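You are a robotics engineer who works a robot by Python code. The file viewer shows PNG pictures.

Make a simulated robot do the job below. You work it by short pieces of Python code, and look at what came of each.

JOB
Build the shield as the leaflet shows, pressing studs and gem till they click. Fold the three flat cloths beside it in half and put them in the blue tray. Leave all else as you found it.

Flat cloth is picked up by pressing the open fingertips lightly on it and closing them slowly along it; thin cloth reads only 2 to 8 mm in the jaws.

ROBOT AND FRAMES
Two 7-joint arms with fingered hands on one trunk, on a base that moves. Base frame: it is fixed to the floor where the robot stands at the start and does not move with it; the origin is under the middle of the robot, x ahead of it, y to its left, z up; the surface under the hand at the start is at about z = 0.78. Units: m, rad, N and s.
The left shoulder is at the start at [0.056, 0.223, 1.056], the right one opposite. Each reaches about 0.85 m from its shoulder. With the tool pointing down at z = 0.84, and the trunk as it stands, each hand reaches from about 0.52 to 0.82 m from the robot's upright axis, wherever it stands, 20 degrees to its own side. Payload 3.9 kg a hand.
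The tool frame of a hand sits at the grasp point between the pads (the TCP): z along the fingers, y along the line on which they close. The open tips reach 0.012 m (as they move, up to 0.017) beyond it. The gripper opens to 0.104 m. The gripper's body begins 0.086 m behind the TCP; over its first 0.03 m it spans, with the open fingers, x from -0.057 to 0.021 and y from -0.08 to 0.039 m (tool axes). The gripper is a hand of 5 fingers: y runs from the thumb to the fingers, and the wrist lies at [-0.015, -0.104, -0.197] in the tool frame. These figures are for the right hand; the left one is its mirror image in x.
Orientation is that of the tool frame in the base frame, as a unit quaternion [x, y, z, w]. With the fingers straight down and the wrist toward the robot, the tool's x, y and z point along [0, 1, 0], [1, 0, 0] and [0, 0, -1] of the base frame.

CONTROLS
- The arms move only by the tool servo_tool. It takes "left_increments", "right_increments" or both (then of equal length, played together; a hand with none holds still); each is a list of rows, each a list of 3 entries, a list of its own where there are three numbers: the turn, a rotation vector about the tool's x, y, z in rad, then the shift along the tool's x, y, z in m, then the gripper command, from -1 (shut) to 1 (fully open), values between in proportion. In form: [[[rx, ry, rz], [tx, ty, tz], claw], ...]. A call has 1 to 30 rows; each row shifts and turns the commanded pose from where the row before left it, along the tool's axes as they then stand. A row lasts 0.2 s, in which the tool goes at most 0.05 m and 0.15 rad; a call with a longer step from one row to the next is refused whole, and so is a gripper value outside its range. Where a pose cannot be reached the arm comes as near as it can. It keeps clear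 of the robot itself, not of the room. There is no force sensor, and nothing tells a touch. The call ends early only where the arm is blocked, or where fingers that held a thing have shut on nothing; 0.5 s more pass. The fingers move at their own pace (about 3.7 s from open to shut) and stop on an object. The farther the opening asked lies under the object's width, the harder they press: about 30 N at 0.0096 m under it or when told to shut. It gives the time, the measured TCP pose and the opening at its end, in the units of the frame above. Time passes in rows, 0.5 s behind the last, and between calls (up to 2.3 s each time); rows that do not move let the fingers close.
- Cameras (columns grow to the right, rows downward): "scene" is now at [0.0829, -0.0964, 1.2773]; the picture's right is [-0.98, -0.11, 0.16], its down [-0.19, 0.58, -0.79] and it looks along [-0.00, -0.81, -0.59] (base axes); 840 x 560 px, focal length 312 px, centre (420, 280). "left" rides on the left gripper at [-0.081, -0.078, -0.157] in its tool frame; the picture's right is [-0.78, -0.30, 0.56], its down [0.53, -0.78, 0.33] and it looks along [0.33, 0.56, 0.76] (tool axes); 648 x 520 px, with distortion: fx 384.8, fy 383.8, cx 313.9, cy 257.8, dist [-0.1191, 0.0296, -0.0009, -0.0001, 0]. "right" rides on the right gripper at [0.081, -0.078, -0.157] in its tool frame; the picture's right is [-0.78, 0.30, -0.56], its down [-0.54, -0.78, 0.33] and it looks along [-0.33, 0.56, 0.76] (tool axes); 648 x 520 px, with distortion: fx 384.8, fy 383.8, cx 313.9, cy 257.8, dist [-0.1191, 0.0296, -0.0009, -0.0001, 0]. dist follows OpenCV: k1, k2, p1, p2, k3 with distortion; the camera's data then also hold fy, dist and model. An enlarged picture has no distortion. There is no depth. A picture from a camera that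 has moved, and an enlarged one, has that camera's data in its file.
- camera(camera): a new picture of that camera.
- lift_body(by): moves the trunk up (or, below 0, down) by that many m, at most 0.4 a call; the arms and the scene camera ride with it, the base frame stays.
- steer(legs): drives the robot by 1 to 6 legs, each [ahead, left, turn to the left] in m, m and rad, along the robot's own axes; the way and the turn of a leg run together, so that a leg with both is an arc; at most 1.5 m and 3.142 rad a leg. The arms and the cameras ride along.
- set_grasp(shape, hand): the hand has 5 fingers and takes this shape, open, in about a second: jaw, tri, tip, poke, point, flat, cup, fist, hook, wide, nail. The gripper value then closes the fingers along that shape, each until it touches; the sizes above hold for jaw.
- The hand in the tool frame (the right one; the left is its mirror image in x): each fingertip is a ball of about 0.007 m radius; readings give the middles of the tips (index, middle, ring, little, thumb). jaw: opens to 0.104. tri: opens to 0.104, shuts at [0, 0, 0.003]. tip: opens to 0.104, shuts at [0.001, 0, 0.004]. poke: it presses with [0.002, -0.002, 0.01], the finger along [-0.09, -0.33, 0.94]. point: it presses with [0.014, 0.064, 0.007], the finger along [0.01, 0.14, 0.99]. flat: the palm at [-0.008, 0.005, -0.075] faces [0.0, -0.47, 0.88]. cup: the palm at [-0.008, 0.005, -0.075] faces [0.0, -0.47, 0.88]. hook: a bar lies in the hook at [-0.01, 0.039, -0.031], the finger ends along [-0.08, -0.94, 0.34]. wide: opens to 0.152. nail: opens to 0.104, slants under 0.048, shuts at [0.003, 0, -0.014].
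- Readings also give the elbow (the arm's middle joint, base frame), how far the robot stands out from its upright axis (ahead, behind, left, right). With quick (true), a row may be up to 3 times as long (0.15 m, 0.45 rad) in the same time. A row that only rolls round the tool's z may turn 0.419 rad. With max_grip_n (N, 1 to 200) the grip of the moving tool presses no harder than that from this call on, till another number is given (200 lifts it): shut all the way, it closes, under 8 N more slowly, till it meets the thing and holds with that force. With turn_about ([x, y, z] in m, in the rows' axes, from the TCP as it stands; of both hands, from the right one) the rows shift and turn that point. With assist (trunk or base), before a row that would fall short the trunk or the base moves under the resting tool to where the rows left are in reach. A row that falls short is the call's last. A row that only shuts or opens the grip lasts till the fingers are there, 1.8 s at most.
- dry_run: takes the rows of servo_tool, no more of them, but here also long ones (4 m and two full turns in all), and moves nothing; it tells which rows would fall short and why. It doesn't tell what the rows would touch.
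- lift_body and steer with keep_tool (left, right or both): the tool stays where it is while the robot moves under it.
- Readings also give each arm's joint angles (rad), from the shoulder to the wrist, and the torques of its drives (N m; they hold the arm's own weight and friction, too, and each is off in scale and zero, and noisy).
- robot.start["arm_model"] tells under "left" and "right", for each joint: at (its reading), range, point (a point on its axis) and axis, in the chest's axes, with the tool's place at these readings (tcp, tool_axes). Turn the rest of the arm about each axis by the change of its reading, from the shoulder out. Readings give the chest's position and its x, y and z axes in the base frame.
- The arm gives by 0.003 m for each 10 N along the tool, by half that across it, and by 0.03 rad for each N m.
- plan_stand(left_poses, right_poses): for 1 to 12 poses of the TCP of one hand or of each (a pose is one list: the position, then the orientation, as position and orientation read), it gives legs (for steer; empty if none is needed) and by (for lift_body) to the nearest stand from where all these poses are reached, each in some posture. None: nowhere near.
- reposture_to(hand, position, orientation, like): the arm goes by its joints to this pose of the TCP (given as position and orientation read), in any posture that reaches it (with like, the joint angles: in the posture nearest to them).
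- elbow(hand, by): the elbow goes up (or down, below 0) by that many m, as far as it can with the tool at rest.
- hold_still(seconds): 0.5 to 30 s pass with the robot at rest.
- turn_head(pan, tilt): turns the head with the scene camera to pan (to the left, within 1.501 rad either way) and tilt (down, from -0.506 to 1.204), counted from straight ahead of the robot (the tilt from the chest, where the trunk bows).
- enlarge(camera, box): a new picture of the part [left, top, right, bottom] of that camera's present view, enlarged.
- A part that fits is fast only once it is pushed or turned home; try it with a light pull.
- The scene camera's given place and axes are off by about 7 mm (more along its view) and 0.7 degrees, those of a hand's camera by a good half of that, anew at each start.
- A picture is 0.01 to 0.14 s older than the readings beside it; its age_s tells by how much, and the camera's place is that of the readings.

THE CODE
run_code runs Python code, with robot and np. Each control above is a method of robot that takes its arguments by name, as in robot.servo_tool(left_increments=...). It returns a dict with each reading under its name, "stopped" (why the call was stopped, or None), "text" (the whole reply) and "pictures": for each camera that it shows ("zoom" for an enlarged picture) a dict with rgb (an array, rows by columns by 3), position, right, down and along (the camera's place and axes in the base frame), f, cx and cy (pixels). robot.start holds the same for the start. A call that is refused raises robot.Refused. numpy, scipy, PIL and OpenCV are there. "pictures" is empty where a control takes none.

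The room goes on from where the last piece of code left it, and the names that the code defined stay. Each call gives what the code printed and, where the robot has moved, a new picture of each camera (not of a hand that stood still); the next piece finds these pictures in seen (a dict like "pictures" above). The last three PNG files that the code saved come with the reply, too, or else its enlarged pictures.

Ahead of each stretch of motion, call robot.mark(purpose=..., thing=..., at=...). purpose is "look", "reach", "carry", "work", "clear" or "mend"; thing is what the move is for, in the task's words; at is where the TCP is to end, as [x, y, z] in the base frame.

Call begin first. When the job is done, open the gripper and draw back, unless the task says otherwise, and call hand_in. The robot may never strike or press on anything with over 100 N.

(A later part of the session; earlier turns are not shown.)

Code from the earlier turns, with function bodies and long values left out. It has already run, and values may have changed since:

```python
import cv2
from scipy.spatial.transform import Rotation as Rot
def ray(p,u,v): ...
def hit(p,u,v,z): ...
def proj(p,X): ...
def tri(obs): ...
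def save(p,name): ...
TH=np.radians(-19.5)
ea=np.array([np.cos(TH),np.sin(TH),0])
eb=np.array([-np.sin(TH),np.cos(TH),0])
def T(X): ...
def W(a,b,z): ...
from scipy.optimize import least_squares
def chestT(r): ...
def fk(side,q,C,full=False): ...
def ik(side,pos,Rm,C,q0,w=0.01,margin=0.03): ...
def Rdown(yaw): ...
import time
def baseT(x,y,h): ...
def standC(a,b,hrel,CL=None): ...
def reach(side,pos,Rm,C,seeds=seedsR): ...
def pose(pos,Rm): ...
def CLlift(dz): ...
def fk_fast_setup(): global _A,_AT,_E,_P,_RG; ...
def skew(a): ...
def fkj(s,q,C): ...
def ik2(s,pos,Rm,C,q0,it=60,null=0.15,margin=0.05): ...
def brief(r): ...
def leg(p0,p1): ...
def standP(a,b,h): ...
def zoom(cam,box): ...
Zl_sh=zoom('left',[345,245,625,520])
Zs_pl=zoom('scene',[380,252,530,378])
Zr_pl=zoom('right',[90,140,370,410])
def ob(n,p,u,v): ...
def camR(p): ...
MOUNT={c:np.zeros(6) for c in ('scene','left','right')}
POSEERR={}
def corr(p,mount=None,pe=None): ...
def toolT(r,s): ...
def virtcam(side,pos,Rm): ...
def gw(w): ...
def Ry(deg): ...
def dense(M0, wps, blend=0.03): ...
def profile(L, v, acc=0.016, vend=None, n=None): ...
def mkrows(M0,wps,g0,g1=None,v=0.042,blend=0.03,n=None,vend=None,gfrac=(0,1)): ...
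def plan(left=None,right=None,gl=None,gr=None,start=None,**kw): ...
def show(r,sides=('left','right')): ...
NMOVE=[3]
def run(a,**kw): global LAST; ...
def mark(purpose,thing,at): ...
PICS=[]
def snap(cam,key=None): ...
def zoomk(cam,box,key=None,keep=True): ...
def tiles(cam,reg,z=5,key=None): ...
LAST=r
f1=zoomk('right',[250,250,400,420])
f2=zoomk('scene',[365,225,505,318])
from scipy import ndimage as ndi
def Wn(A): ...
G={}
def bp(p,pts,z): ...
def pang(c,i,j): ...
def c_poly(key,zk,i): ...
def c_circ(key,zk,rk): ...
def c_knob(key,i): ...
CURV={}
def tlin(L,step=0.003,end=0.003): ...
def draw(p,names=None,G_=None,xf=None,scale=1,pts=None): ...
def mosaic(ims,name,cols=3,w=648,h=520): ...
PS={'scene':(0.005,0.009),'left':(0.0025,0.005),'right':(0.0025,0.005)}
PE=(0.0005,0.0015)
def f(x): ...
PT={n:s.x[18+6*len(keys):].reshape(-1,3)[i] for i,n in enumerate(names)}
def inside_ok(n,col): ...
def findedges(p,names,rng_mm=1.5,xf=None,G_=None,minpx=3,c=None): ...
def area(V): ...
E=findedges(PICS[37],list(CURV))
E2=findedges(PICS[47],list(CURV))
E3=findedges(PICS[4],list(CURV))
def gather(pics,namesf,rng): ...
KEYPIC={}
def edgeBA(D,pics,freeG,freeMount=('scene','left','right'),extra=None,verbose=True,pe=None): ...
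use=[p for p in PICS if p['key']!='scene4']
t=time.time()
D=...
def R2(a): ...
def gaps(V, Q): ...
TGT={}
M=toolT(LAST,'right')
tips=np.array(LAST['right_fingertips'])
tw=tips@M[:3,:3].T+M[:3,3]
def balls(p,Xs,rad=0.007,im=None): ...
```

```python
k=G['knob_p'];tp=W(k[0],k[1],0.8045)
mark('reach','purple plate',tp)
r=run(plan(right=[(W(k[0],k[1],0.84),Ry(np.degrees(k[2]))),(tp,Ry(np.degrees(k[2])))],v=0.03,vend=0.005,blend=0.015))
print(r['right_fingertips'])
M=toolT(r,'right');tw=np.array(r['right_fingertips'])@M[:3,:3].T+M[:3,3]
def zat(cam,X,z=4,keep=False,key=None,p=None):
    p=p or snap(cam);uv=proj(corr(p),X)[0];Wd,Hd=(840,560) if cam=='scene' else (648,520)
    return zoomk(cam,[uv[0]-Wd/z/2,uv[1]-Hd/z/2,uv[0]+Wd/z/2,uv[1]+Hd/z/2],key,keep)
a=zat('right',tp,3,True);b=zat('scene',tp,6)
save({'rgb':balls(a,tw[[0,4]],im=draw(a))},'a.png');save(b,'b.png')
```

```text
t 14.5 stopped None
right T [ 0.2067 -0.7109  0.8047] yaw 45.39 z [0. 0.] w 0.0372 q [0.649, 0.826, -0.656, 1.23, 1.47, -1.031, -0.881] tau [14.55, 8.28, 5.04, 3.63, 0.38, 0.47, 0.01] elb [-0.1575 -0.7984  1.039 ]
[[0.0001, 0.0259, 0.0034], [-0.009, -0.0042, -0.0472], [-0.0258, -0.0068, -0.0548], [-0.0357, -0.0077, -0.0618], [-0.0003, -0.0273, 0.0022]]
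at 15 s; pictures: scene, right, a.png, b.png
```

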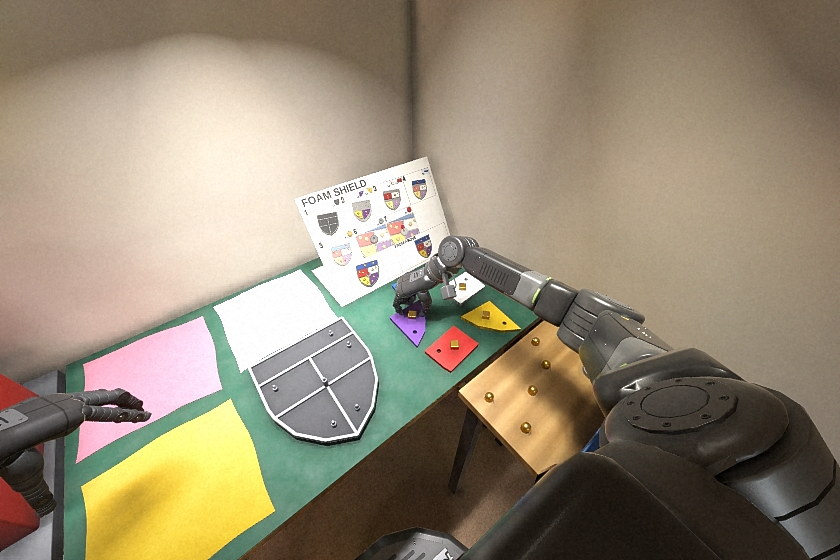

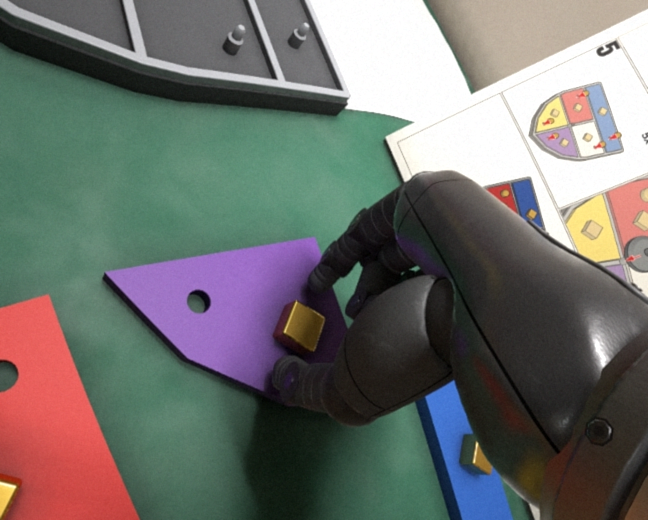

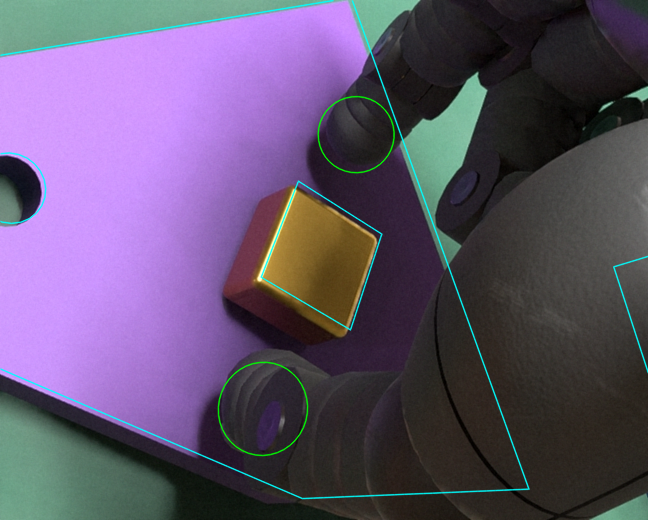

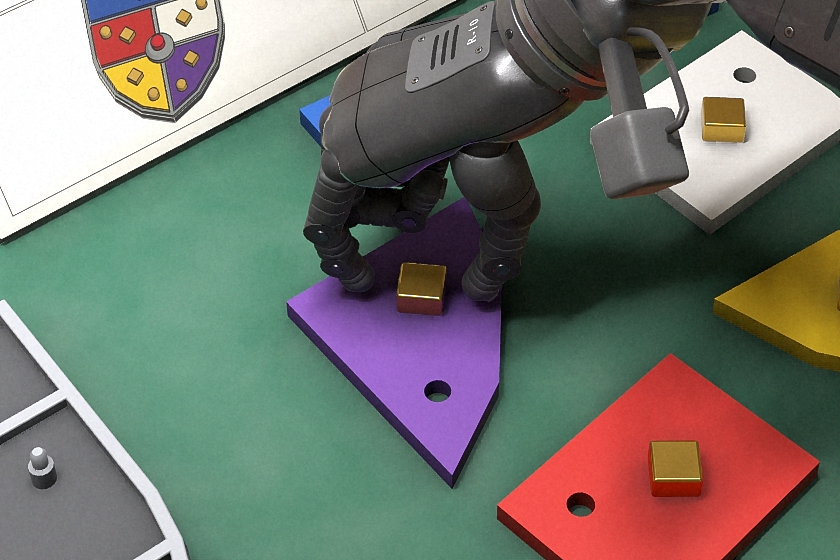

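```python
new=tiles('right',[90,225,360,410],3)+tiles('right',[0,0,350,120],3)+tiles('right',[0,290,150,520],3)
SH=[n for n in CURV if n[:4] in('pock','pegt','pegc')]
DALL=D+gather(new,lambda p:list(CURV),1.8);use+=new
r_=edgeBA(DALL,use,list(G),verbose=False);DALL=D+gather(new,lambda p:list(CURV),0.8);r_=edgeBA(DALL,use,list(G))
print(G['z_pl'],G['z_r'],G['knob_p'])
def grip(w,n=None,side='right',rows=1):
    g=gw(w) if w>0 else -1.0
    kw={} if n is None else {'max_grip_n':n}
    return run({side+'_increments':[[[0,0,0],[0,0,0],g]]*rows},**kw)
mark('carry','purple plate',W(*TGT['p'][:2],0.82))
r=grip(0,12);print(r['right_fingertips'])
```

```text
scene [-1.0039 -2.273  -0.0013] [0.279  0.1176 0.2472] sd [1.3079 1.4761 1.4951]
left [ 1.0214 -1.8613  0.3154] [-0.1245  0.2397  0.4809] sd [1.1806 0.9642 1.3851]
right [3.0228 3.6291 0.9036] [ 0.127  -0.2512 -0.1197] sd [1.1614 1.001  1.3787]
left3 1283 med 0.11 [ 0.09 -0.04  0.02] [ 0.01   0.014 -0.012]
left4 1008 med 0.09 [-0.07  0.03 -0.03] [ 0.019 -0.004 -0.022]
right3 1740 med 0.09 [-0.25  0.04 -0.23] [ 0.121  0.017 -0.064]
right4 1528 med 0.10 [-0.03 -0.04  0.11] [-0.025 -0.034  0.042]
right5 599 med 0.12 [0.25 0.01 0.11] [-0.03  -0.056  0.044]
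scene3 2955 med 0.09 [ 0.02 -0.01  0.02] [-0.005 -0.006 -0.007]
[0.7924] [0.8038] [ 0.2073 -0.7115  0.7883]
t 16.3 stopped None
right T [ 0.2074 -0.7111  0.8044] yaw 45.39 z [0. 0.] w 0.0144 q [0.651, 0.822, -0.656, 1.227, 1.47, -1.031, -0.883] tau [14.48, 7.98, 5.3, 3.69, 0.45, 0.48, 0.04] elb [-0.1575 -0.7984  1.039 ]
[[0.0014, 0.0108, 0.0032], [-0.008, -0.0029, -0.0515], [-0.0252, -0.0074, -0.0607], [-0.0361, -0.0078, -0.0661], [-0.0001, -0.0166, 0.0017]]
at 16 s; pictures: scene, right, 103_zoom.png, 104_zoom.png, 105_zoom.png
```

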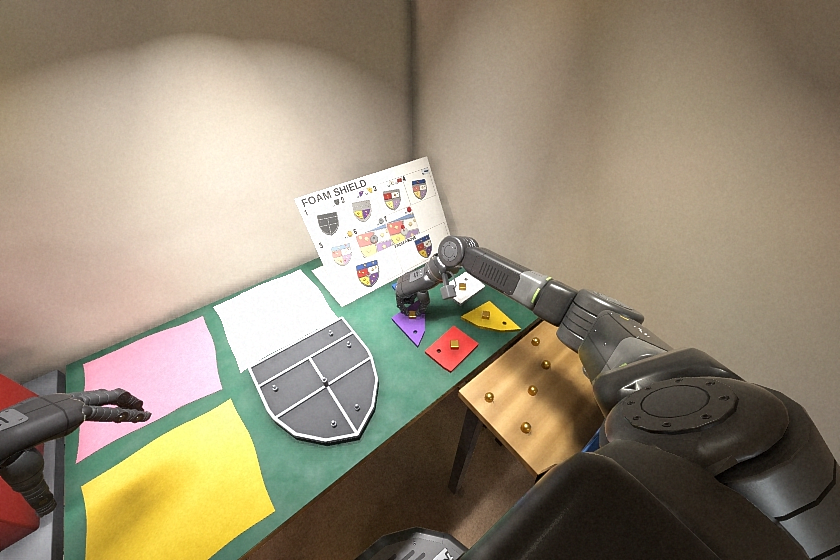

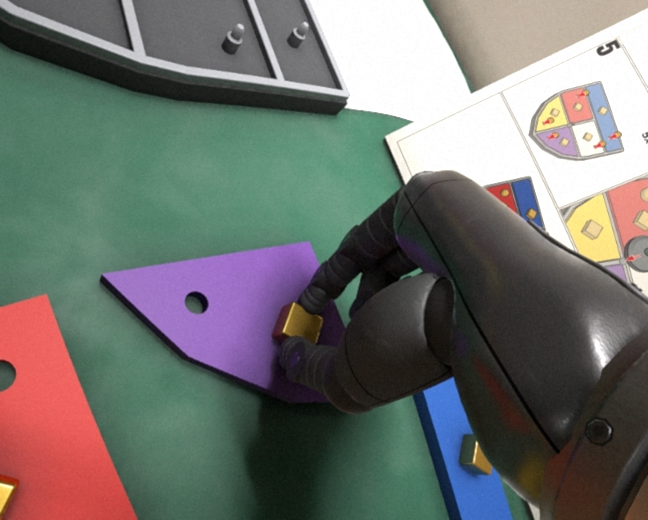

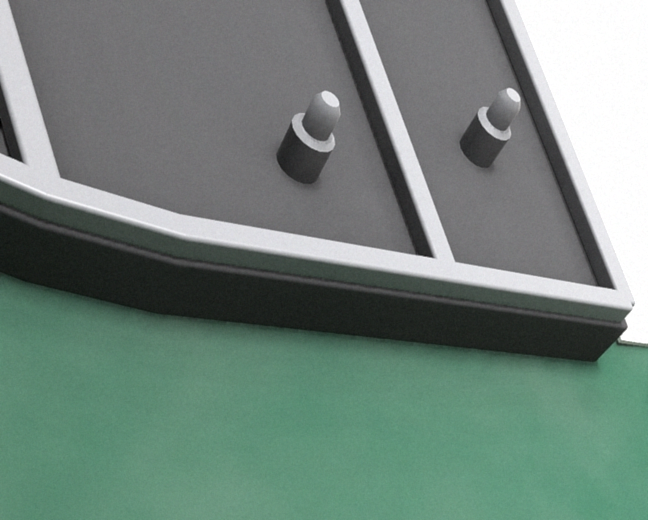

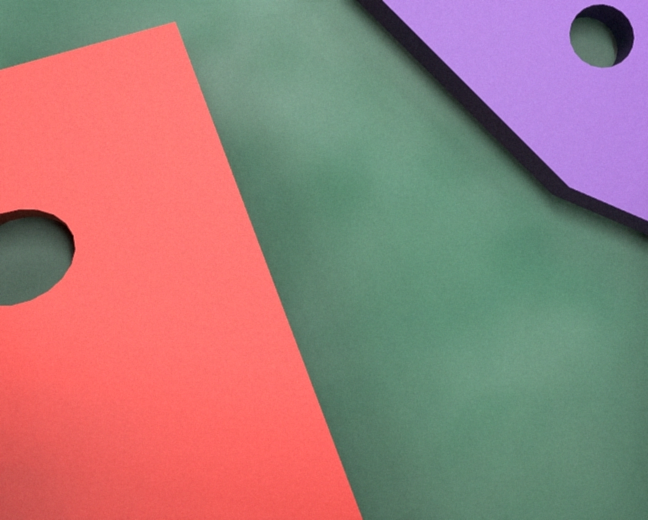

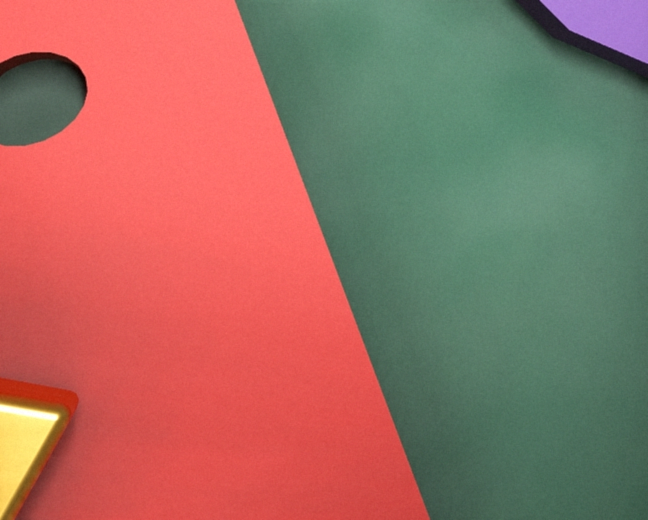

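```python
M=toolT(LAST,'right');tw=np.array(LAST['right_fingertips'])@M[:3,:3].T+M[:3,3]
a=zat('right',tp,6);b=zat('scene',tp,6)
b2=dict(b);b2['rgb']=cv2.resize(b['rgb'][180:380,270:570],None,fx=2.8,fy=2.8,interpolation=cv2.INTER_CUBIC)
save({'rgb':balls(a,tw[[0,4]])},'a.png');save(b2,'b.png')
# heights from vertical edges
def zedge(p,xy,u,v):
    o,d=ray(corr(p),u,v);X=W(xy[0],xy[1],0);t=((X-o)[:2]@d[:2])/(d[:2]@d[:2]);Y=o+t*d;return Y[2],np.linalg.norm((Y-X)[:2])
print('blue bottom',zedge(PICS[10],G['poly_b'][3],349,167))
print('purple bottom',zedge(f2,G['poly_w'][4],573,486),zedge(f2,G['poly_b'][3],217,436))
print('pocket floor',zedge(PICS[47],G['pock_p'][2],266,83))
```

```text
blue bottom (np.float64(0.7831356699422838), np.float64(0.0004220787210301972))
purple bottom (np.float64(0.782935147866035), np.float64(0.0009371367343778004)) (np.float64(0.7832377397369973), np.float64(0.0006481728799630454))
pocket floor (np.float64(0.7984700076918125), np.float64(0.000506568729995729))
at 16 s; pictures: a.png, b.png
```

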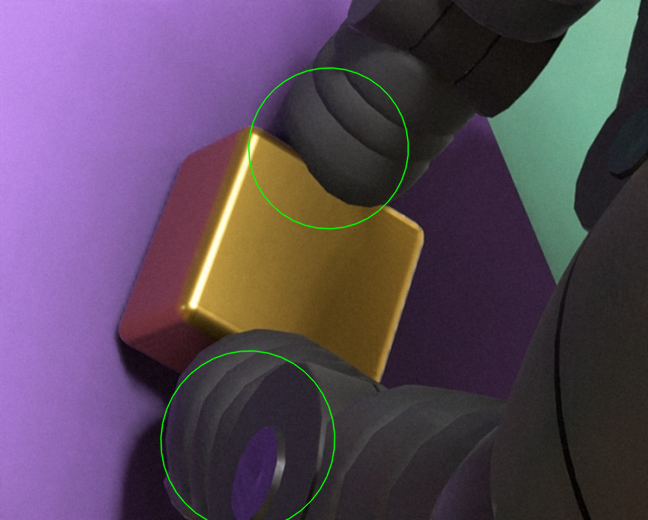

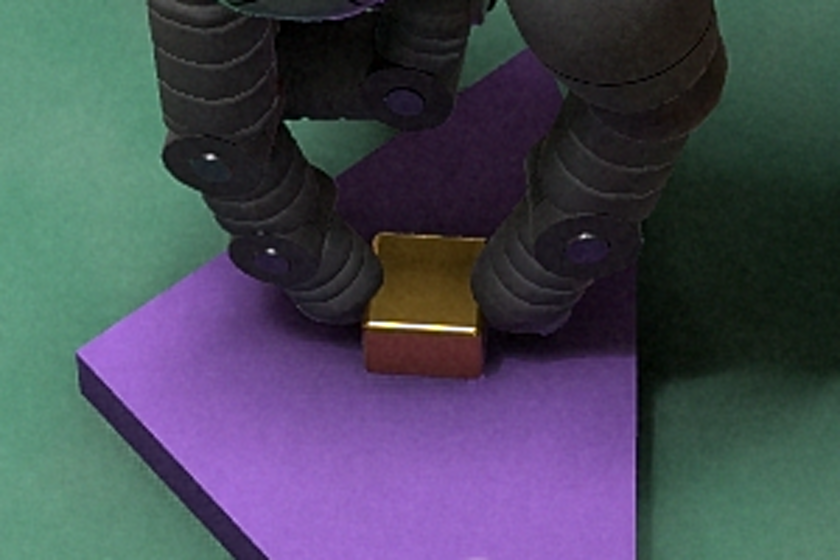

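```python
Z_FLOOR=0.7988;TH_PL=0.0092;Z_TAB=0.783
def PLN(c): return [n for n in CURV if n[:6] in('poly_'+c,'hole_'+c)]
def plate0(c):
    M=np.eye(4);M[:3,3]=W(*G['knob_'+c][:2],G['z_pl'][0]);return M
def plate_xf(c,Mp):
    D_=Mp@np.linalg.inv(plate0(c));return lambda n,X:Wn(X)@D_[:3,:3].T+D_[:3,3]
def plate_goal(c,dz=0):
    M=np.eye(4);M[:3,:3]=Rot.from_rotvec([0,0,TGT[c][2]]).as_matrix();M[:3,3]=W(*TGT[c][:2],Z_FLOOR+TH_PL+dz);return M
def delta(M,x):
    N=M.copy();N[:3,:3]=Rot.from_rotvec(x[3:]).as_matrix()@M[:3,:3];N[:3,3]=M[:3,3]+x[:3];return N
def eres(c,X,E):
    uv=proj(c,X);return np.sum((uv-E[0])*E[1],1)
def pack(ed,G_=None):
    return np.array([CURV[n][0](G_ or G,np.array([t]))[0] for n,t,_,_ in ed]),(np.array([e[2] for e in ed]),np.array([e[3] for e in ed]))
def localize(pics,names=None,rngs=(1.8,0.7),verbose=True,pe=(0.0007,0.002)):
    names=names or SH
    for key in sorted({p['key'] for p in pics}):
        ps=[p for p in pics if p['key']==key]
        for rng in rngs:
            dat=[(p,)+pack(e) for p in ps for e in [findedges(p,names,rng)] if e]
            if not dat:break
            f=lambda x:np.r_[np.concatenate([eres(corr(p,None,x),Wn(X),E) for p,X,E in dat]),x[:3]/pe[0],x[3:]/pe[1]]
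            s=least_squares(f,POSEERR.get(key,np.zeros(6)),loss='cauchy',f_scale=1.0,x_scale=0.001);POSEERR[key]=s.x
        if verbose and dat:print(key,'n',len(s.fun)-6,'med %.2f'%np.median(abs(s.fun)),(s.x[:3]*1000).round(2),np.degrees(s.x[3:]).round(3))
def fitplate(c,pics,M0,rngs=(4,2,0.7),sig=(0.004,0.08),verbose=True):
    M=M0.copy();x=np.zeros(6)
    for rng in rngs:
        dat=[(corr(p),)+pack(e) for p in pics for e in [findedges(p,PLN(c),rng,xf=plate_xf(c,M))] if e]
        f=lambda x:np.r_[np.concatenate([eres(cc,plate_xf(c,delta(M0,x))(0,X),E) for cc,X,E in dat]),x[:3]/sig[0],x[3:]/sig[1]]
        s=least_squares(f,x,loss='cauchy',f_scale=max(1.0,rng),x_scale=0.001);x=s.x;M=delta(M0,x)
    if verbose:print('plate',c,'n',[len(d[1]) for d in dat],'med %.2f'%np.median(abs(s.fun)),'d',(x[:3]*1000).round(2),np.degrees(x[3:]).round(2))
    return M
def perr(c,M):
    Gm=plate_goal(c);d=M[:3,3]-Gm[:3,3];rv=Rot.from_matrix(M[:3,:3]@Gm[:3,:3].T).as_rotvec()
    hw=plate_xf(c,M)(0,np.array([[*G['hole_'+c],G['z_pl'][0]]]))[0]
    print('off goal a,b,z mm',np.round([d@ea*1e3,d@eb*1e3,d[2]*1e3],2),'rot a,b,z deg',np.degrees([rv@ea,rv@eb,rv[2]]).round(2),'hole-peg',((T(hw)[:2]-G['peg_'+c])*1e3).round(2))
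def cover(cam,Xs,z,p=None,pad=6):
    p=p or snap(cam);uv=proj(corr(p),np.array(Xs));Wd,Hd=(840,560) if cam=='scene' else (648,520)
    reg=[max(0,uv[:,0].min()-pad),max(0,uv[:,1].min()-pad),min(Wd,uv[:,0].max()+pad),min(Hd,uv[:,1].max()+pad)]
    if reg[2]<=reg[0] or reg[3]<=reg[1]:return []
    n0=len(PICS);o=tiles(cam,reg,z);del PICS[n0:];return o
def platepts(c,M): V=G['poly_'+c];return plate_xf(c,M)(0,np.c_[V,np.full(len(V),G['z_pl'][0])])
POSEERR['right6']=POSEERR['right5']
ps=cover('right',platepts('p',plate0('p')),2.5)
Mp=fitplate('p',ps,plate0('p'))
HOLD=np.linalg.inv(toolT(LAST,'right'))@Mp
def tool_for(Mplate): return Mplate@np.linalg.inv(HOLD)
def carry_plate(c,dz=0.026,off=(0,0),top=0.07):
    g=plate_goal(c,dz);g[:3,3]+=off[0]*ea+off[1]*eb;Mt=tool_for(g);M0=toolT(LAST,'right')
    up=M0[:3,3]+[0,0,top];ov=Mt[:3,3].copy();ov[2]=up[2]
    return plan(right=[(up,M0[:3,:3]),(ov,Mt[:3,:3]),(Mt[:3,3],Mt[:3,:3])],v=0.035,blend=0.03,vend=0.006)
A=carry_plate('p',0.026,(-0.002,-0.002),0.06);print(len(A['right_increments']))
r=run(A)
```

```text
plate p n [76, 72] med 0.37 d [ 0.51  0.58 -0.49] [-6.1   6.49  0.79]
11
t 19.6 stopped None
right T [ 0.121  -0.5013  0.8472] yaw 43.87 z [0.0726 0.1345] w 0.0132 q [0.443, 0.827, -0.749, 1.96, 0.993, -0.876, -0.08] tau [11.66, 5.81, 5.37, 3.91, 0.13, 0.93, 0.0] elb [-0.1978 -0.7956  1.011 ]
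at 20 s; pictures: scene, right, 113_zoom.png, 114_zoom.png
```

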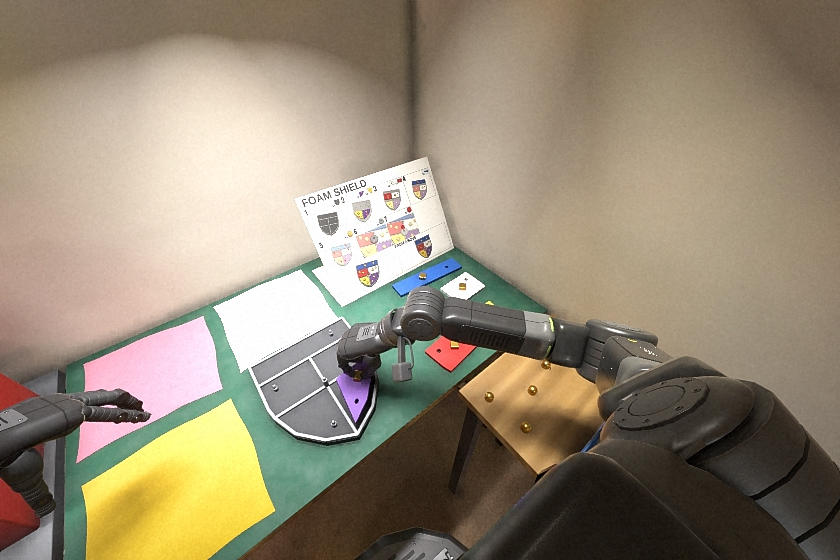

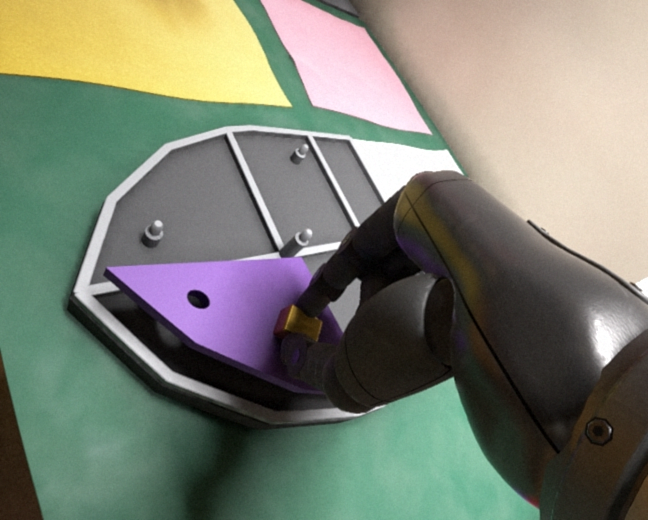

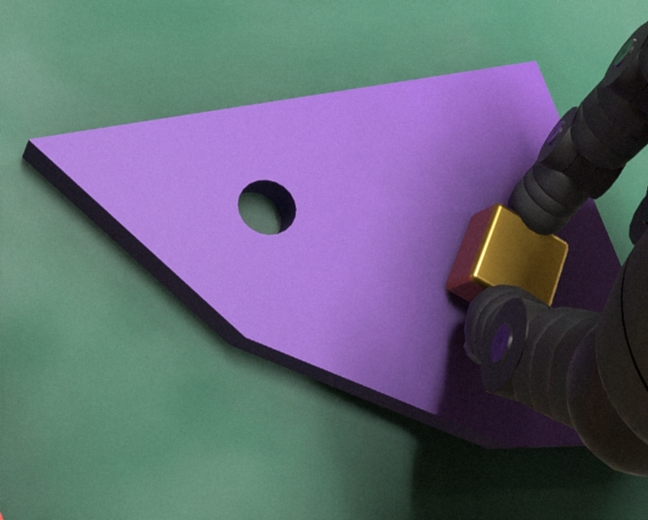

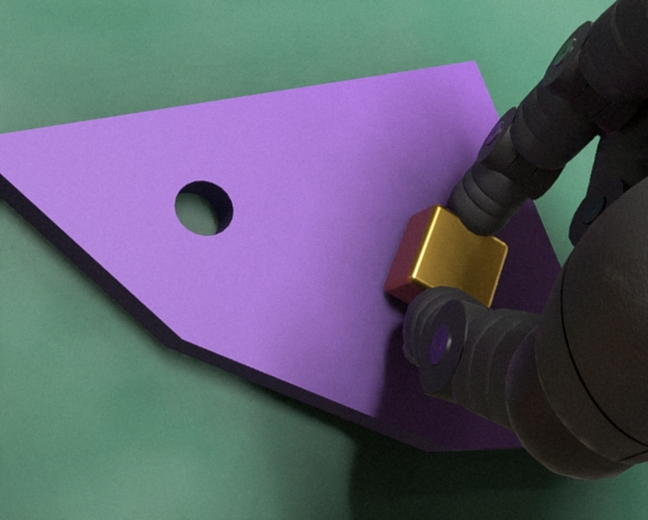

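```python
def shieldpts(): return Wn(np.array([[*G['peg_'+c],0.81] for c in 'bwrpyc']+[[*v,0.804] for c in 'bpy' for v in G['pock_'+c]]))
def look(c,Mguess,cams=('right','scene','left'),verbose=True):
    o={}
    for cam in cams:
        p=snap(cam);pts=np.r_[platepts(c,Mguess),Wn(np.c_[G['pock_'+c],np.full(len(G['pock_'+c]),0.804)])]
        if cam=='right': o[cam]=cover(cam,np.r_[pts,shieldpts()],2.2,p)
        else: o[cam]=cover(cam,np.r_[pts,shieldpts()],5 if cam=='scene' else 3.5,p)
        localize(o[cam],verbose=verbose)
    return o
Mg=toolT(LAST,'right')@np.linalg.inv(M)@plate0('p')
o=look('p',Mg)
allp=o['right']+o['scene']+o['left']
Mp=fitplate('p',allp,Mg,rngs=(5,3,2,1,0.7));perr('p',Mp)
def drawp(p,c,Mp):
    q=dict(p);q['rgb']=draw(p,SH);return draw(q,PLN(c),xf=plate_xf(c,Mp))
def best(ps,X):
    return min(ps,key=lambda p:np.linalg.norm(proj(corr(p),X)[0]-np.array(p['rgb'].shape[1::-1])/2))
mosaic([drawp(best(o[k],Mp[:3,3]),'p',Mp) for k in o],'a.png')
print(np.linalg.inv(toolT(LAST,'right'))@Mp)
```

```text
right7 n 875 med 0.16 [-0.34  0.38 -0.18] [ 0.093 -0.036  0.072]
scene7 n 882 med 0.09 [ 0.3  -0.18  0.16] [0.023 0.008 0.009]
left7 n 1352 med 0.08 [-0.19 -0.02 -0.13] [ 0.038 -0.041 -0.012]
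plate p n [29, 22, 28, 22, 35, 35, 14, 45] med 0.15 d [-4.8  -5.05 -6.04] [ 5.43 -0.08 -6.15]
off goal a,b,z mm [-5.84 -9.74 21.25] rot a,b,z deg [12.67 -2.75 -7.36] hole-peg [-2.19 -4.47]
[[-0.5387  0.8399 -0.0663 -0.0031]
 [ 0.8425  0.5364 -0.0497 -0.0076]
 [-0.0062 -0.0826 -0.9966  0.0169]
 [ 0.      0.      0.      1.    ]]
at 20 s; pictures: a.png
```

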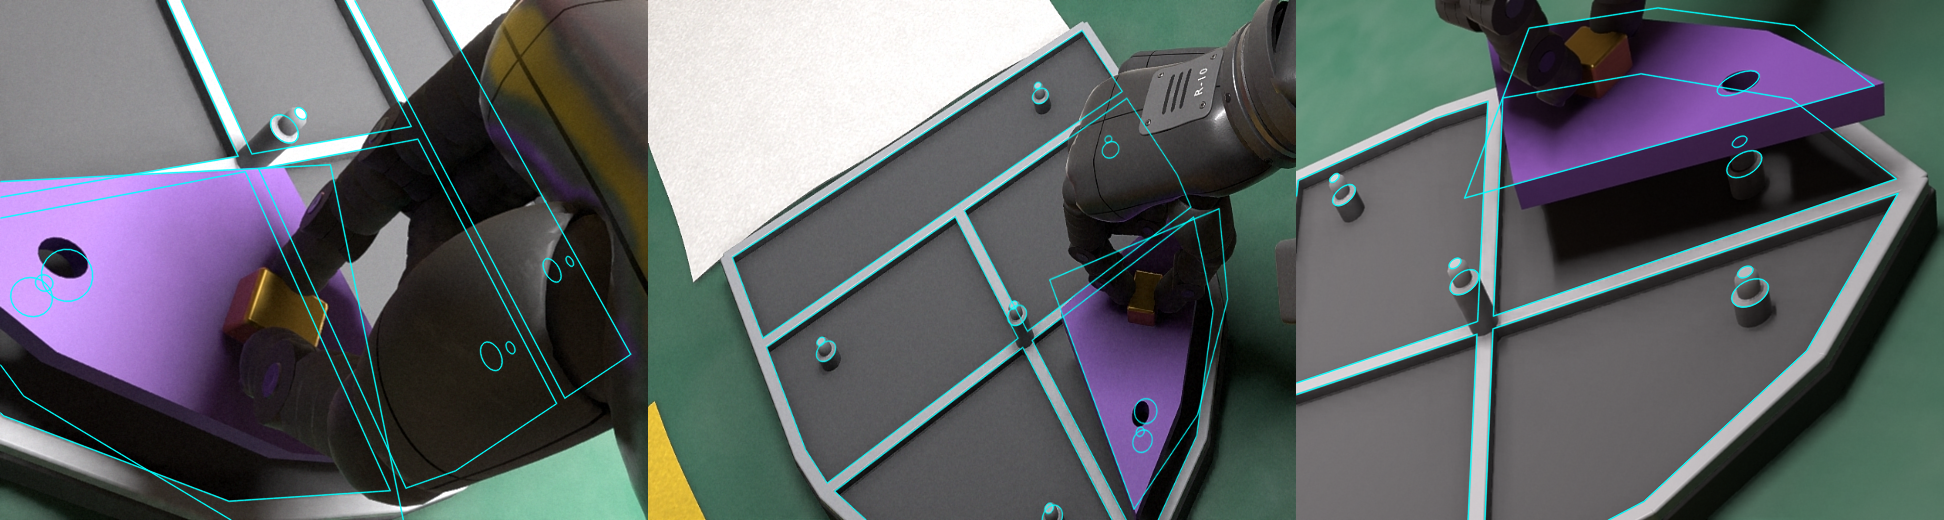

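```python
bs={k:best(o[k],Mp[:3,3]) for k in o}
def fitpts(c,obs,M0):
    loc=lambda n:np.array([[*(G['hole_'+c] if n=='H' else G['poly_'+c]['ABCDE'.index(n)]),G['z_pl'][0]]])
    f=lambda x:np.concatenate([proj(corr(p),plate_xf(c,delta(M0,x))(0,loc(n)))[0]-(u,v) for p,n,u,v in obs])
    s=least_squares(f,np.zeros(6),x_scale=0.001);print(s.fun.round(1));return delta(M0,s.x)
M1=fitpts('p',[(bs['right'],'A',286,168),(bs['right'],'H',62,257),(bs['right'],'D',58,352),(bs['left'],'A',221,176),(bs['left'],'E',587,84),(bs['left'],'D',472,31),(bs['left'],'H',442,81),(bs['scene'],'A',536.7,340.3),(bs['scene'],'H',639,443.7)],Mg)
Mp=fitplate('p',allp,M1,rngs=(2,1,0.7));perr('p',Mp)
mosaic([drawp(bs[k],'p',Mp) for k in o],'a.png')
Hn=np.linalg.inv(toolT(LAST,'right'))@Mp;H0=np.linalg.inv(M)@plate0('p')
print('tilt in hand (tool xyz, deg)',np.degrees(Rot.from_matrix(Hn[:3,:3]@H0[:3,:3].T).as_rotvec()),Hn[:3,3],H0[:3,3]);print(LAST['right_fingertips'])
print(T(platepts('p',Mp)))
b=zat('left',Mp[:3,3],6);save(b,'b.png');b=zat('scene',Mp[:3,3],6);save(b,'c.png')
```

```text
[ 13.7   5.3   2.9  -1.3 -25.   15.9 -39.   54.5  -7.3   3.2  24.9 -34.5   0.6  -1.9 -18.  -18.6  -1.5   0.4]
plate p n [52, 44, 55, 44, 23, 23, 5, 18] med 0.52 d [1.84 1.47 2.18] [-4.99  3.16  4.31]
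off goal a,b,z mm [-5.69 -5.27 28.65] rot a,b,z deg [-8.27  6.21 -3.52] hole-peg [-3.92 -2.28]
tilt in hand (tool xyz, deg) [18.545  -4.3938  2.7316] [ 0.0003 -0.0034  0.0102] [-0.0003 -0.0004  0.012 ]
[[0.0, 0.0093, 0.0038], [-0.0089, -0.0024, -0.0583], [-0.0249, -0.0045, -0.0663], [-0.0366, -0.0047, -0.0698], [0.0015, -0.0149, 0.002]]
[[ 0.1568 -0.4579  0.8261]
 [ 0.1505 -0.5579  0.841 ]
 [ 0.1048 -0.5369  0.8433]
 [ 0.0627 -0.4949  0.8421]
 [ 0.0416 -0.4488  0.8379]]
at 20 s; pictures: a.png, b.png, c.png
```

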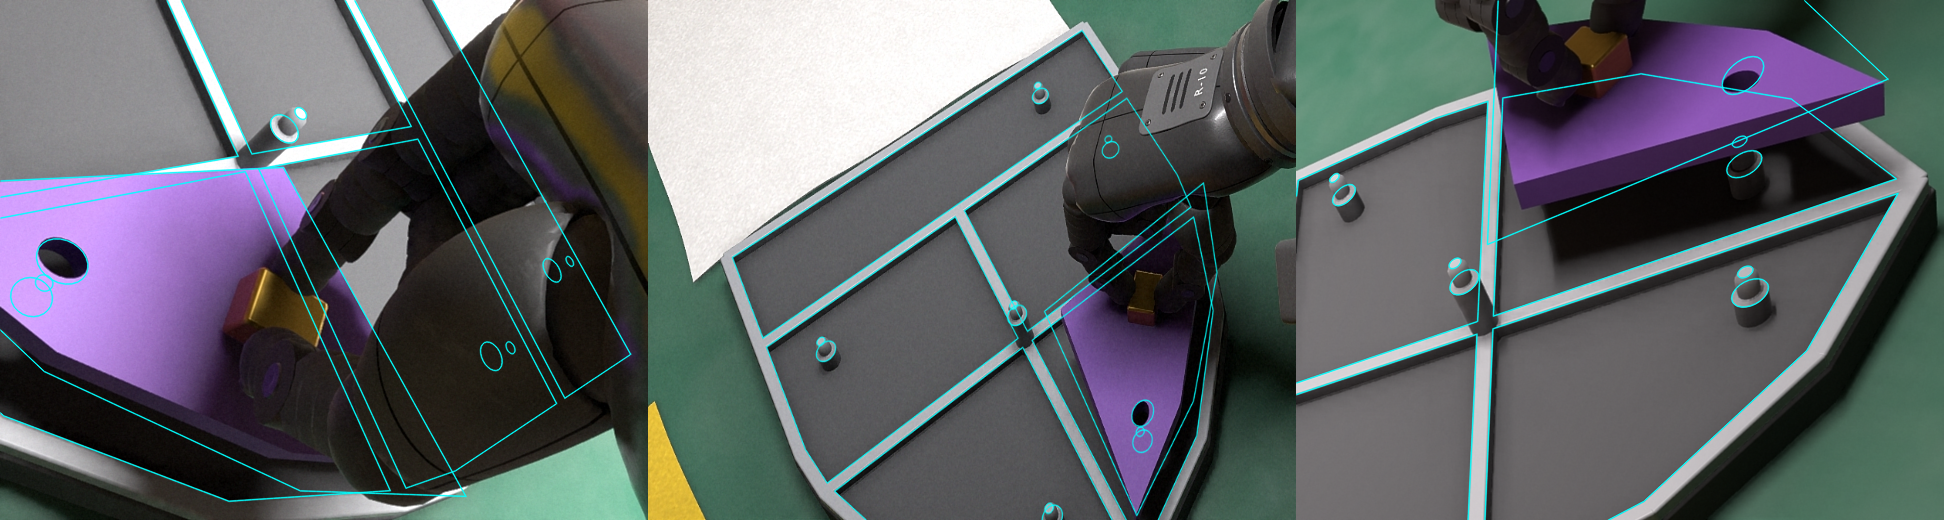

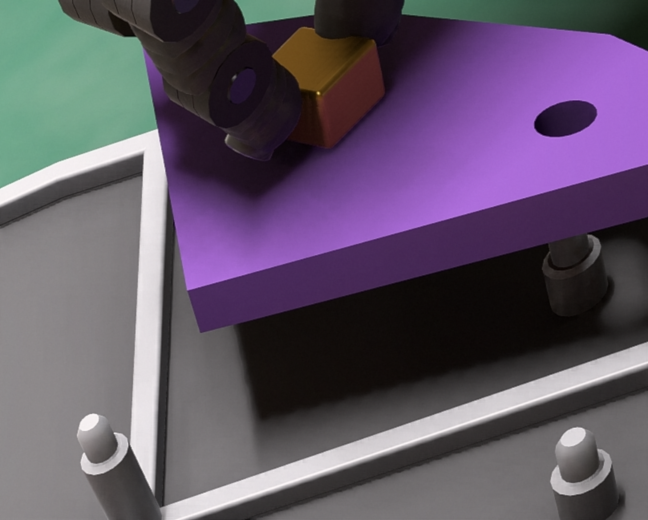

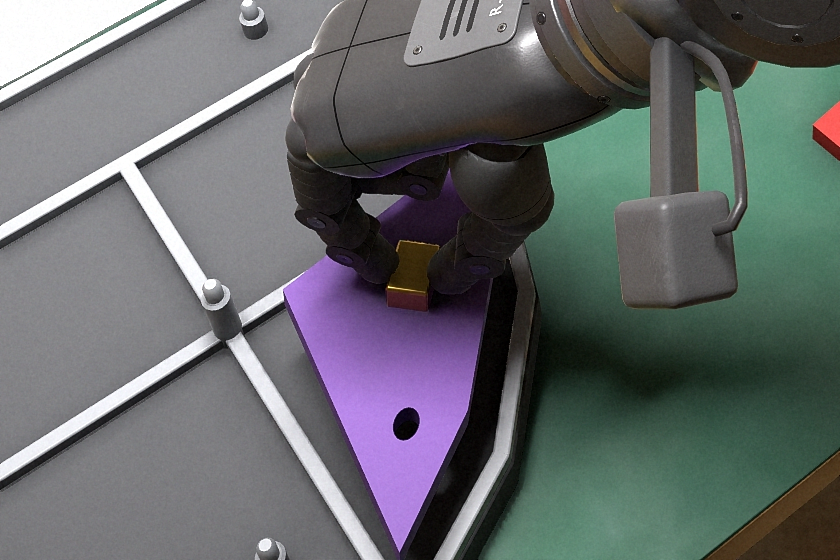

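```python
cr={k:corr(bs[k]) for k in bs}
for n,ob_ in dict(A=[('right',286,168),('left',221,176),('scene',536.7,340.3)],H=[('right',62,257),('left',442,81),('scene',639,443.7)],D=[('right',58,352),('left',472,31)],E=[('left',587,84),('scene',634,554.6)]).items():
    X,res=tri([(cr[k],u,v) for k,u,v in ob_]);print(n,T(X),res*1e3)
print(G['poly_p'],G['hole_p'],G['z_pl'])
pr=snap('right');save(zoomk('right',[90,220,370,420],keep=False),'a.png')
```

```text
A [ 0.1413 -0.4636  0.8418] [1.6347 0.7305 2.334 ]
H [ 0.0775 -0.4723  0.8366] [0.4983 0.2799 0.4159]
D [ 0.0697 -0.4907  0.8341] [0.3897 0.3897]
E [ 0.0425 -0.4494  0.836 ] [0.2498 0.2498]
[[ 0.2425 -0.6641]
 [ 0.2423 -0.7654]
 [ 0.1951 -0.7479]
 [ 0.1503 -0.7087]
 [ 0.1263 -0.6639]] [ 0.1628 -0.6856] [0.7924]
at 20 s; pictures: a.png
```

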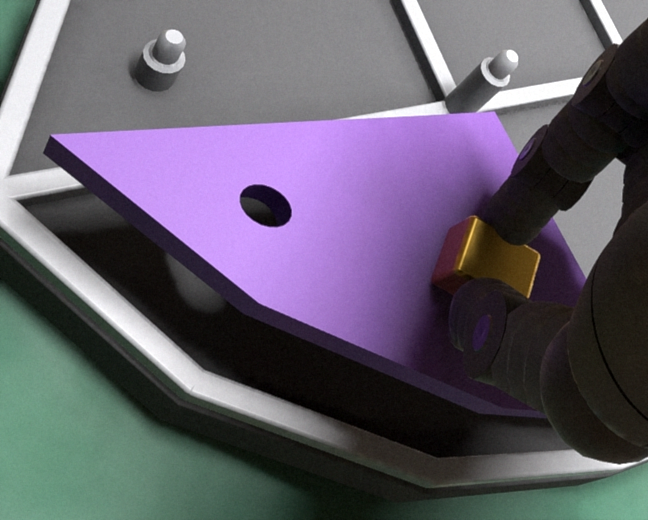

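```python
def plate_xf(c,Mp,k=0.0,n=None):
    D_=Mp@np.linalg.inv(plate0(c))
    def f(_,X):
        Y=Wn(X)@D_[:3,:3].T+D_[:3,3]
        if k: Y=Y-k*np.outer((Y-Mp[:3,3])@n,n)
        return Y
    return f
def knobaxis(c,Mp):
    y=toolT(LAST,'right')[:3,1];best_=None
    for j in range(2):
        an=TH+G['knob_'+c][2]+j*np.pi/2;v=Mp[:3,:3]@np.array([np.cos(an),np.sin(an),0])
        if best_ is None or abs(v@y)>abs(best_@y):best_=v
    return best_
SQ=[0.0]
def fitplate(c,pics,M0,k0=0.0,rngs=(4,2,0.7),sig=(0.004,0.05),verbose=True,flat=False):
    M=M0.copy();x=np.r_[np.zeros(6),k0]
    xf=lambda x:plate_xf(c,delta(M0,x[:6]),x[6]+1e-9,knobaxis(c,delta(M0,x[:6])))
    sg=np.r_[[sig[0]]*3,[sig[1]]*3,0.1]
    if flat: sg[2]=2e-5;sg[3:5]=1e-4
    for rng in rngs:
        dat=[(corr(p),)+pack(e) for p in pics for e in [findedges(p,PLN(c),rng,xf=xf(x))] if e]
        f=lambda x:np.r_[np.concatenate([eres(cc,xf(x)(0,X),E) for cc,X,E in dat]),(x-np.r_[np.zeros(6),k0])/sg]
        s=least_squares(f,x,loss='cauchy',f_scale=max(1.0,rng),x_scale=0.001);x=s.x;M=delta(M0,x[:6])
    SQ[0]=x[6]
    if verbose:print('plate',c,'n',[len(d[1]) for d in dat],'med %.2f'%np.median(abs(s.fun)),'d',(x[:3]*1000).round(2),np.degrees(x[3:6]).round(2),'squeeze %.3f'%x[6])
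    return M
def drawp(p,c,Mp):
    q=dict(p);q['rgb']=draw(p,SH);return draw(q,PLN(c),xf=plate_xf(c,Mp,SQ[0]+1e-9,knobaxis(c,Mp)))
M2=Mg.copy();M2[:3,:3]=Rot.from_rotvec([0,0,TGT['p'][2]]).as_matrix()
Mp=fitplate('p',allp,M2,0.27,rngs=(6,4,2,1,0.7));perr('p',Mp)
mosaic([drawp(bs[k],'p',Mp) for k in o],'a.png')
Hn=np.linalg.inv(toolT(LAST,'right'))@Mp
print('tilt in hand (tool xyz, deg)',np.degrees(Rot.from_matrix(Hn[:3,:3]@H0[:3,:3].T).as_rotvec()),Hn[:3,3],H0[:3,3])
```

```text
plate p n [72, 55, 76, 64, 75, 75, 35, 89] med 0.13 d [-1.93  0.84  0.45] [ 4.31 -4.27  0.93] squeeze 0.259
off goal a,b,z mm [-5.09 -3.23 27.74] rot a,b,z deg [ 5.48 -2.59  0.93] hole-peg [-5.49 -3.71]
tilt in hand (tool xyz, deg) [ 2.7332 -0.4273 -1.8115] [ 0.0013 -0.0017  0.0114] [-0.0003 -0.0004  0.012 ]
at 20 s; pictures: a.png
```

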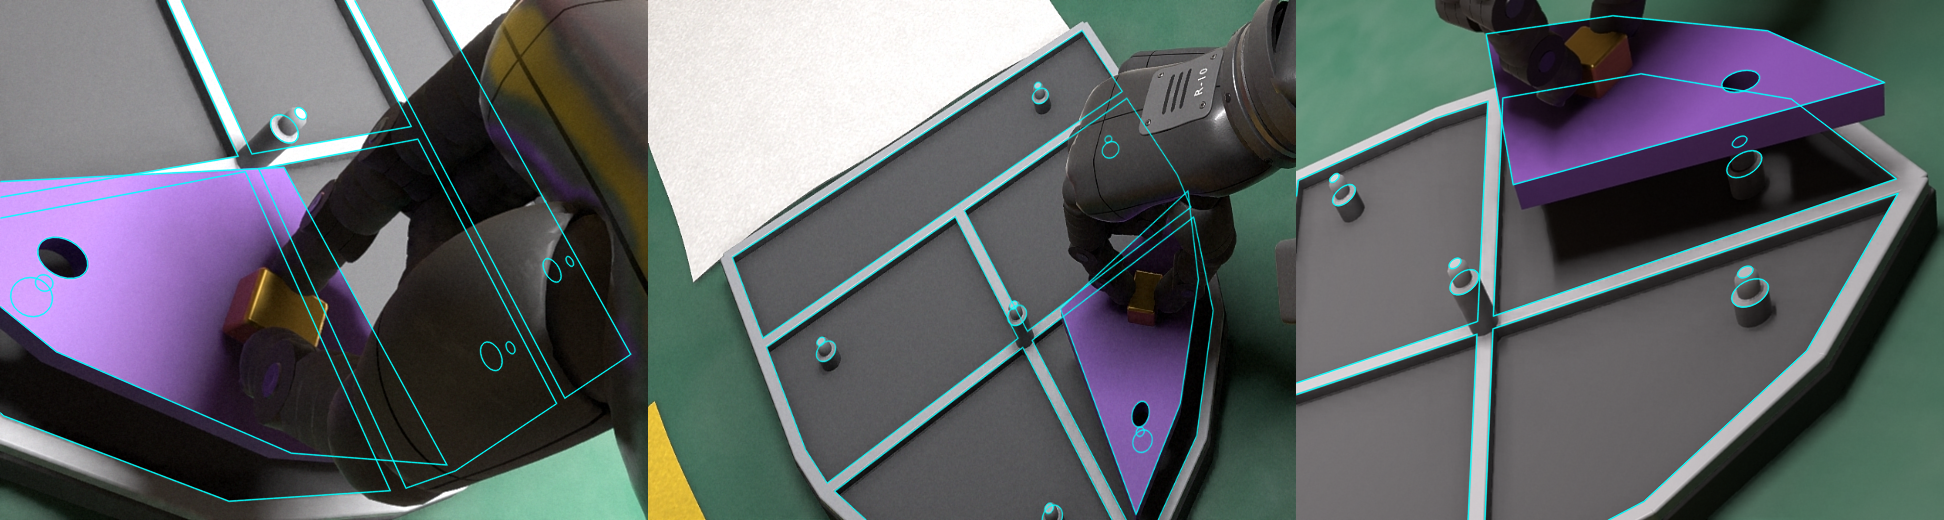

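```python
HOLD=np.linalg.inv(toolT(LAST,'right'))@Mp
def go_plate(c,dz,off=(0,0),via=None,n=None,v=0.012,**kw):
    g=plate_goal(c,dz);g[:3,3]+=off[0]*ea+off[1]*eb;Mt=tool_for(g);w=[]
    if via is not None:
        Mv=tool_for(plate_goal(c,via));w.append((Mv[:3,3],Mv[:3,:3]))
    return run(plan(right=w+[(Mt[:3,3],Mt[:3,:3])],v=v,blend=0.003,vend=0.004,n=n),**kw)
mark('carry','purple plate',W(*TGT['p'][:2],0.82))
r=go_plate('p',0.022,(-0.0007,-0.0007),v=0.015,max_grip_n=3)
def remeasure(c,k0=None,rngs=(5,3,1.5,0.7),pic=True):
    global HOLD,Mp,o
    Mg=toolT(LAST,'right')@HOLD;o=look(c,Mg,verbose=False)
    if k0 is None:k0=float(np.clip(1-LAST['right_grip_width']/0.018,0,0.3))
    Mp=fitplate(c,o['right']+o['scene']+o['left'],Mg,k0,rngs=rngs);perr(c,Mp);HOLD=np.linalg.inv(toolT(LAST,'right'))@Mp
    if pic:mosaic([drawp(best(o[k],Mp[:3,3]),c,Mp) for k in o if o[k]],'a.png')
remeasure('p')
```

```text
t 20.9 stopped None
right T [ 0.1262 -0.4971  0.8414] yaw 43.50 z [0.0268 0.043 ] w 0.0144 q [0.508, 0.764, -0.791, 1.939, 0.904, -1.011, -0.014] tau [11.75, 4.92, 5.08, 4.18, 0.03, 0.87, -0.01] elb [-0.1771 -0.782   1.006 ]
plate p n [63, 46, 75, 62, 69, 71, 31, 79, 6] med 0.16 d [ 0.05 -0.44 -0.55] [-0.24 -3.14 -3.7 ] squeeze 0.220
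off goal a,b,z mm [-0.22 -0.49 21.39] rot a,b,z deg [ 1.06 -2.94 -3.33] hole-peg [1.46 2.32]
at 21 s; pictures: scene, right, a.png
```

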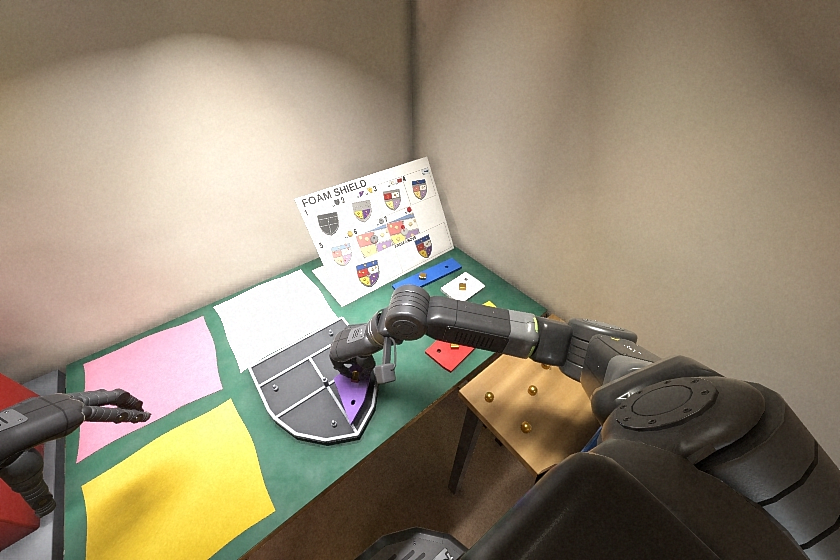

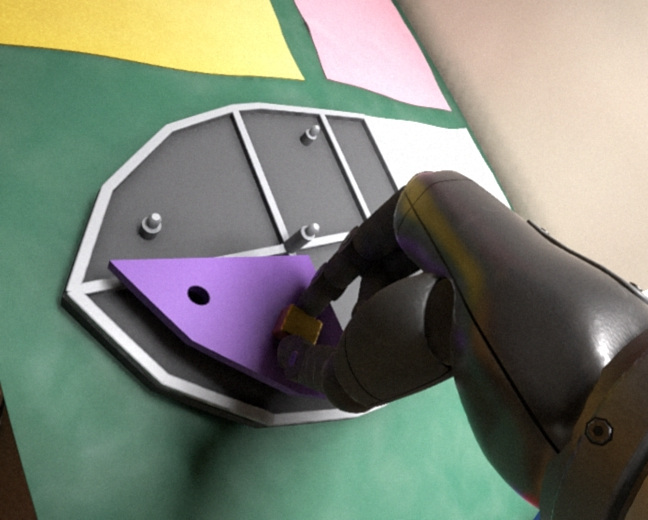

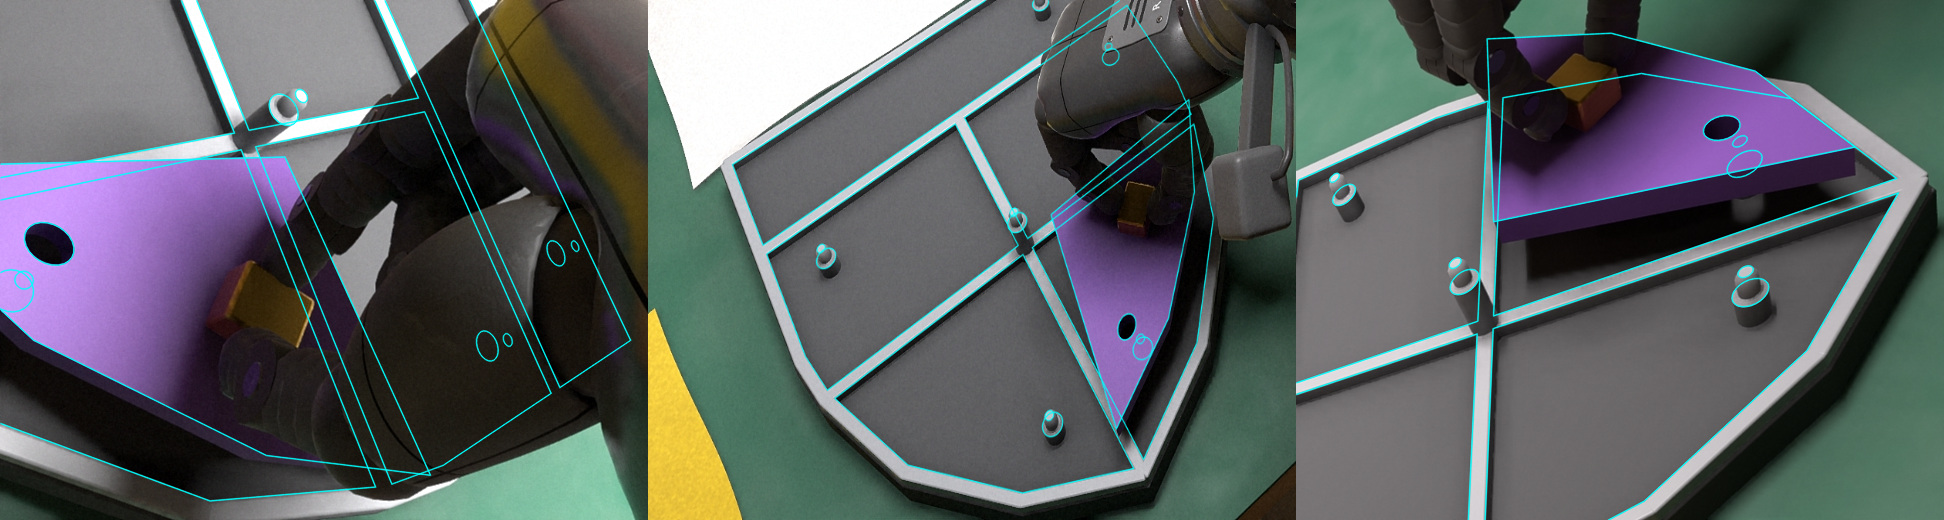

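```python
r=robot.camera(camera='right');print({k:v for k,v in r.items() if k not in('pictures',)})
NMOVE[0]+=1
remeasure('p',SQ[0])
```

```text
{'stopped': None, 'text': 'taken', 'taken': ''}
plate p n [64, 46, 77, 60, 69, 71, 31, 79, 6] med 0.15 d [0. 0. 0.] [ 0. -0.  0.] squeeze 0.220
off goal a,b,z mm [-0.22 -0.49 21.39] rot a,b,z deg [ 1.07 -2.94 -3.33] hole-peg [1.46 2.33]
at 21 s; pictures: a.png
```

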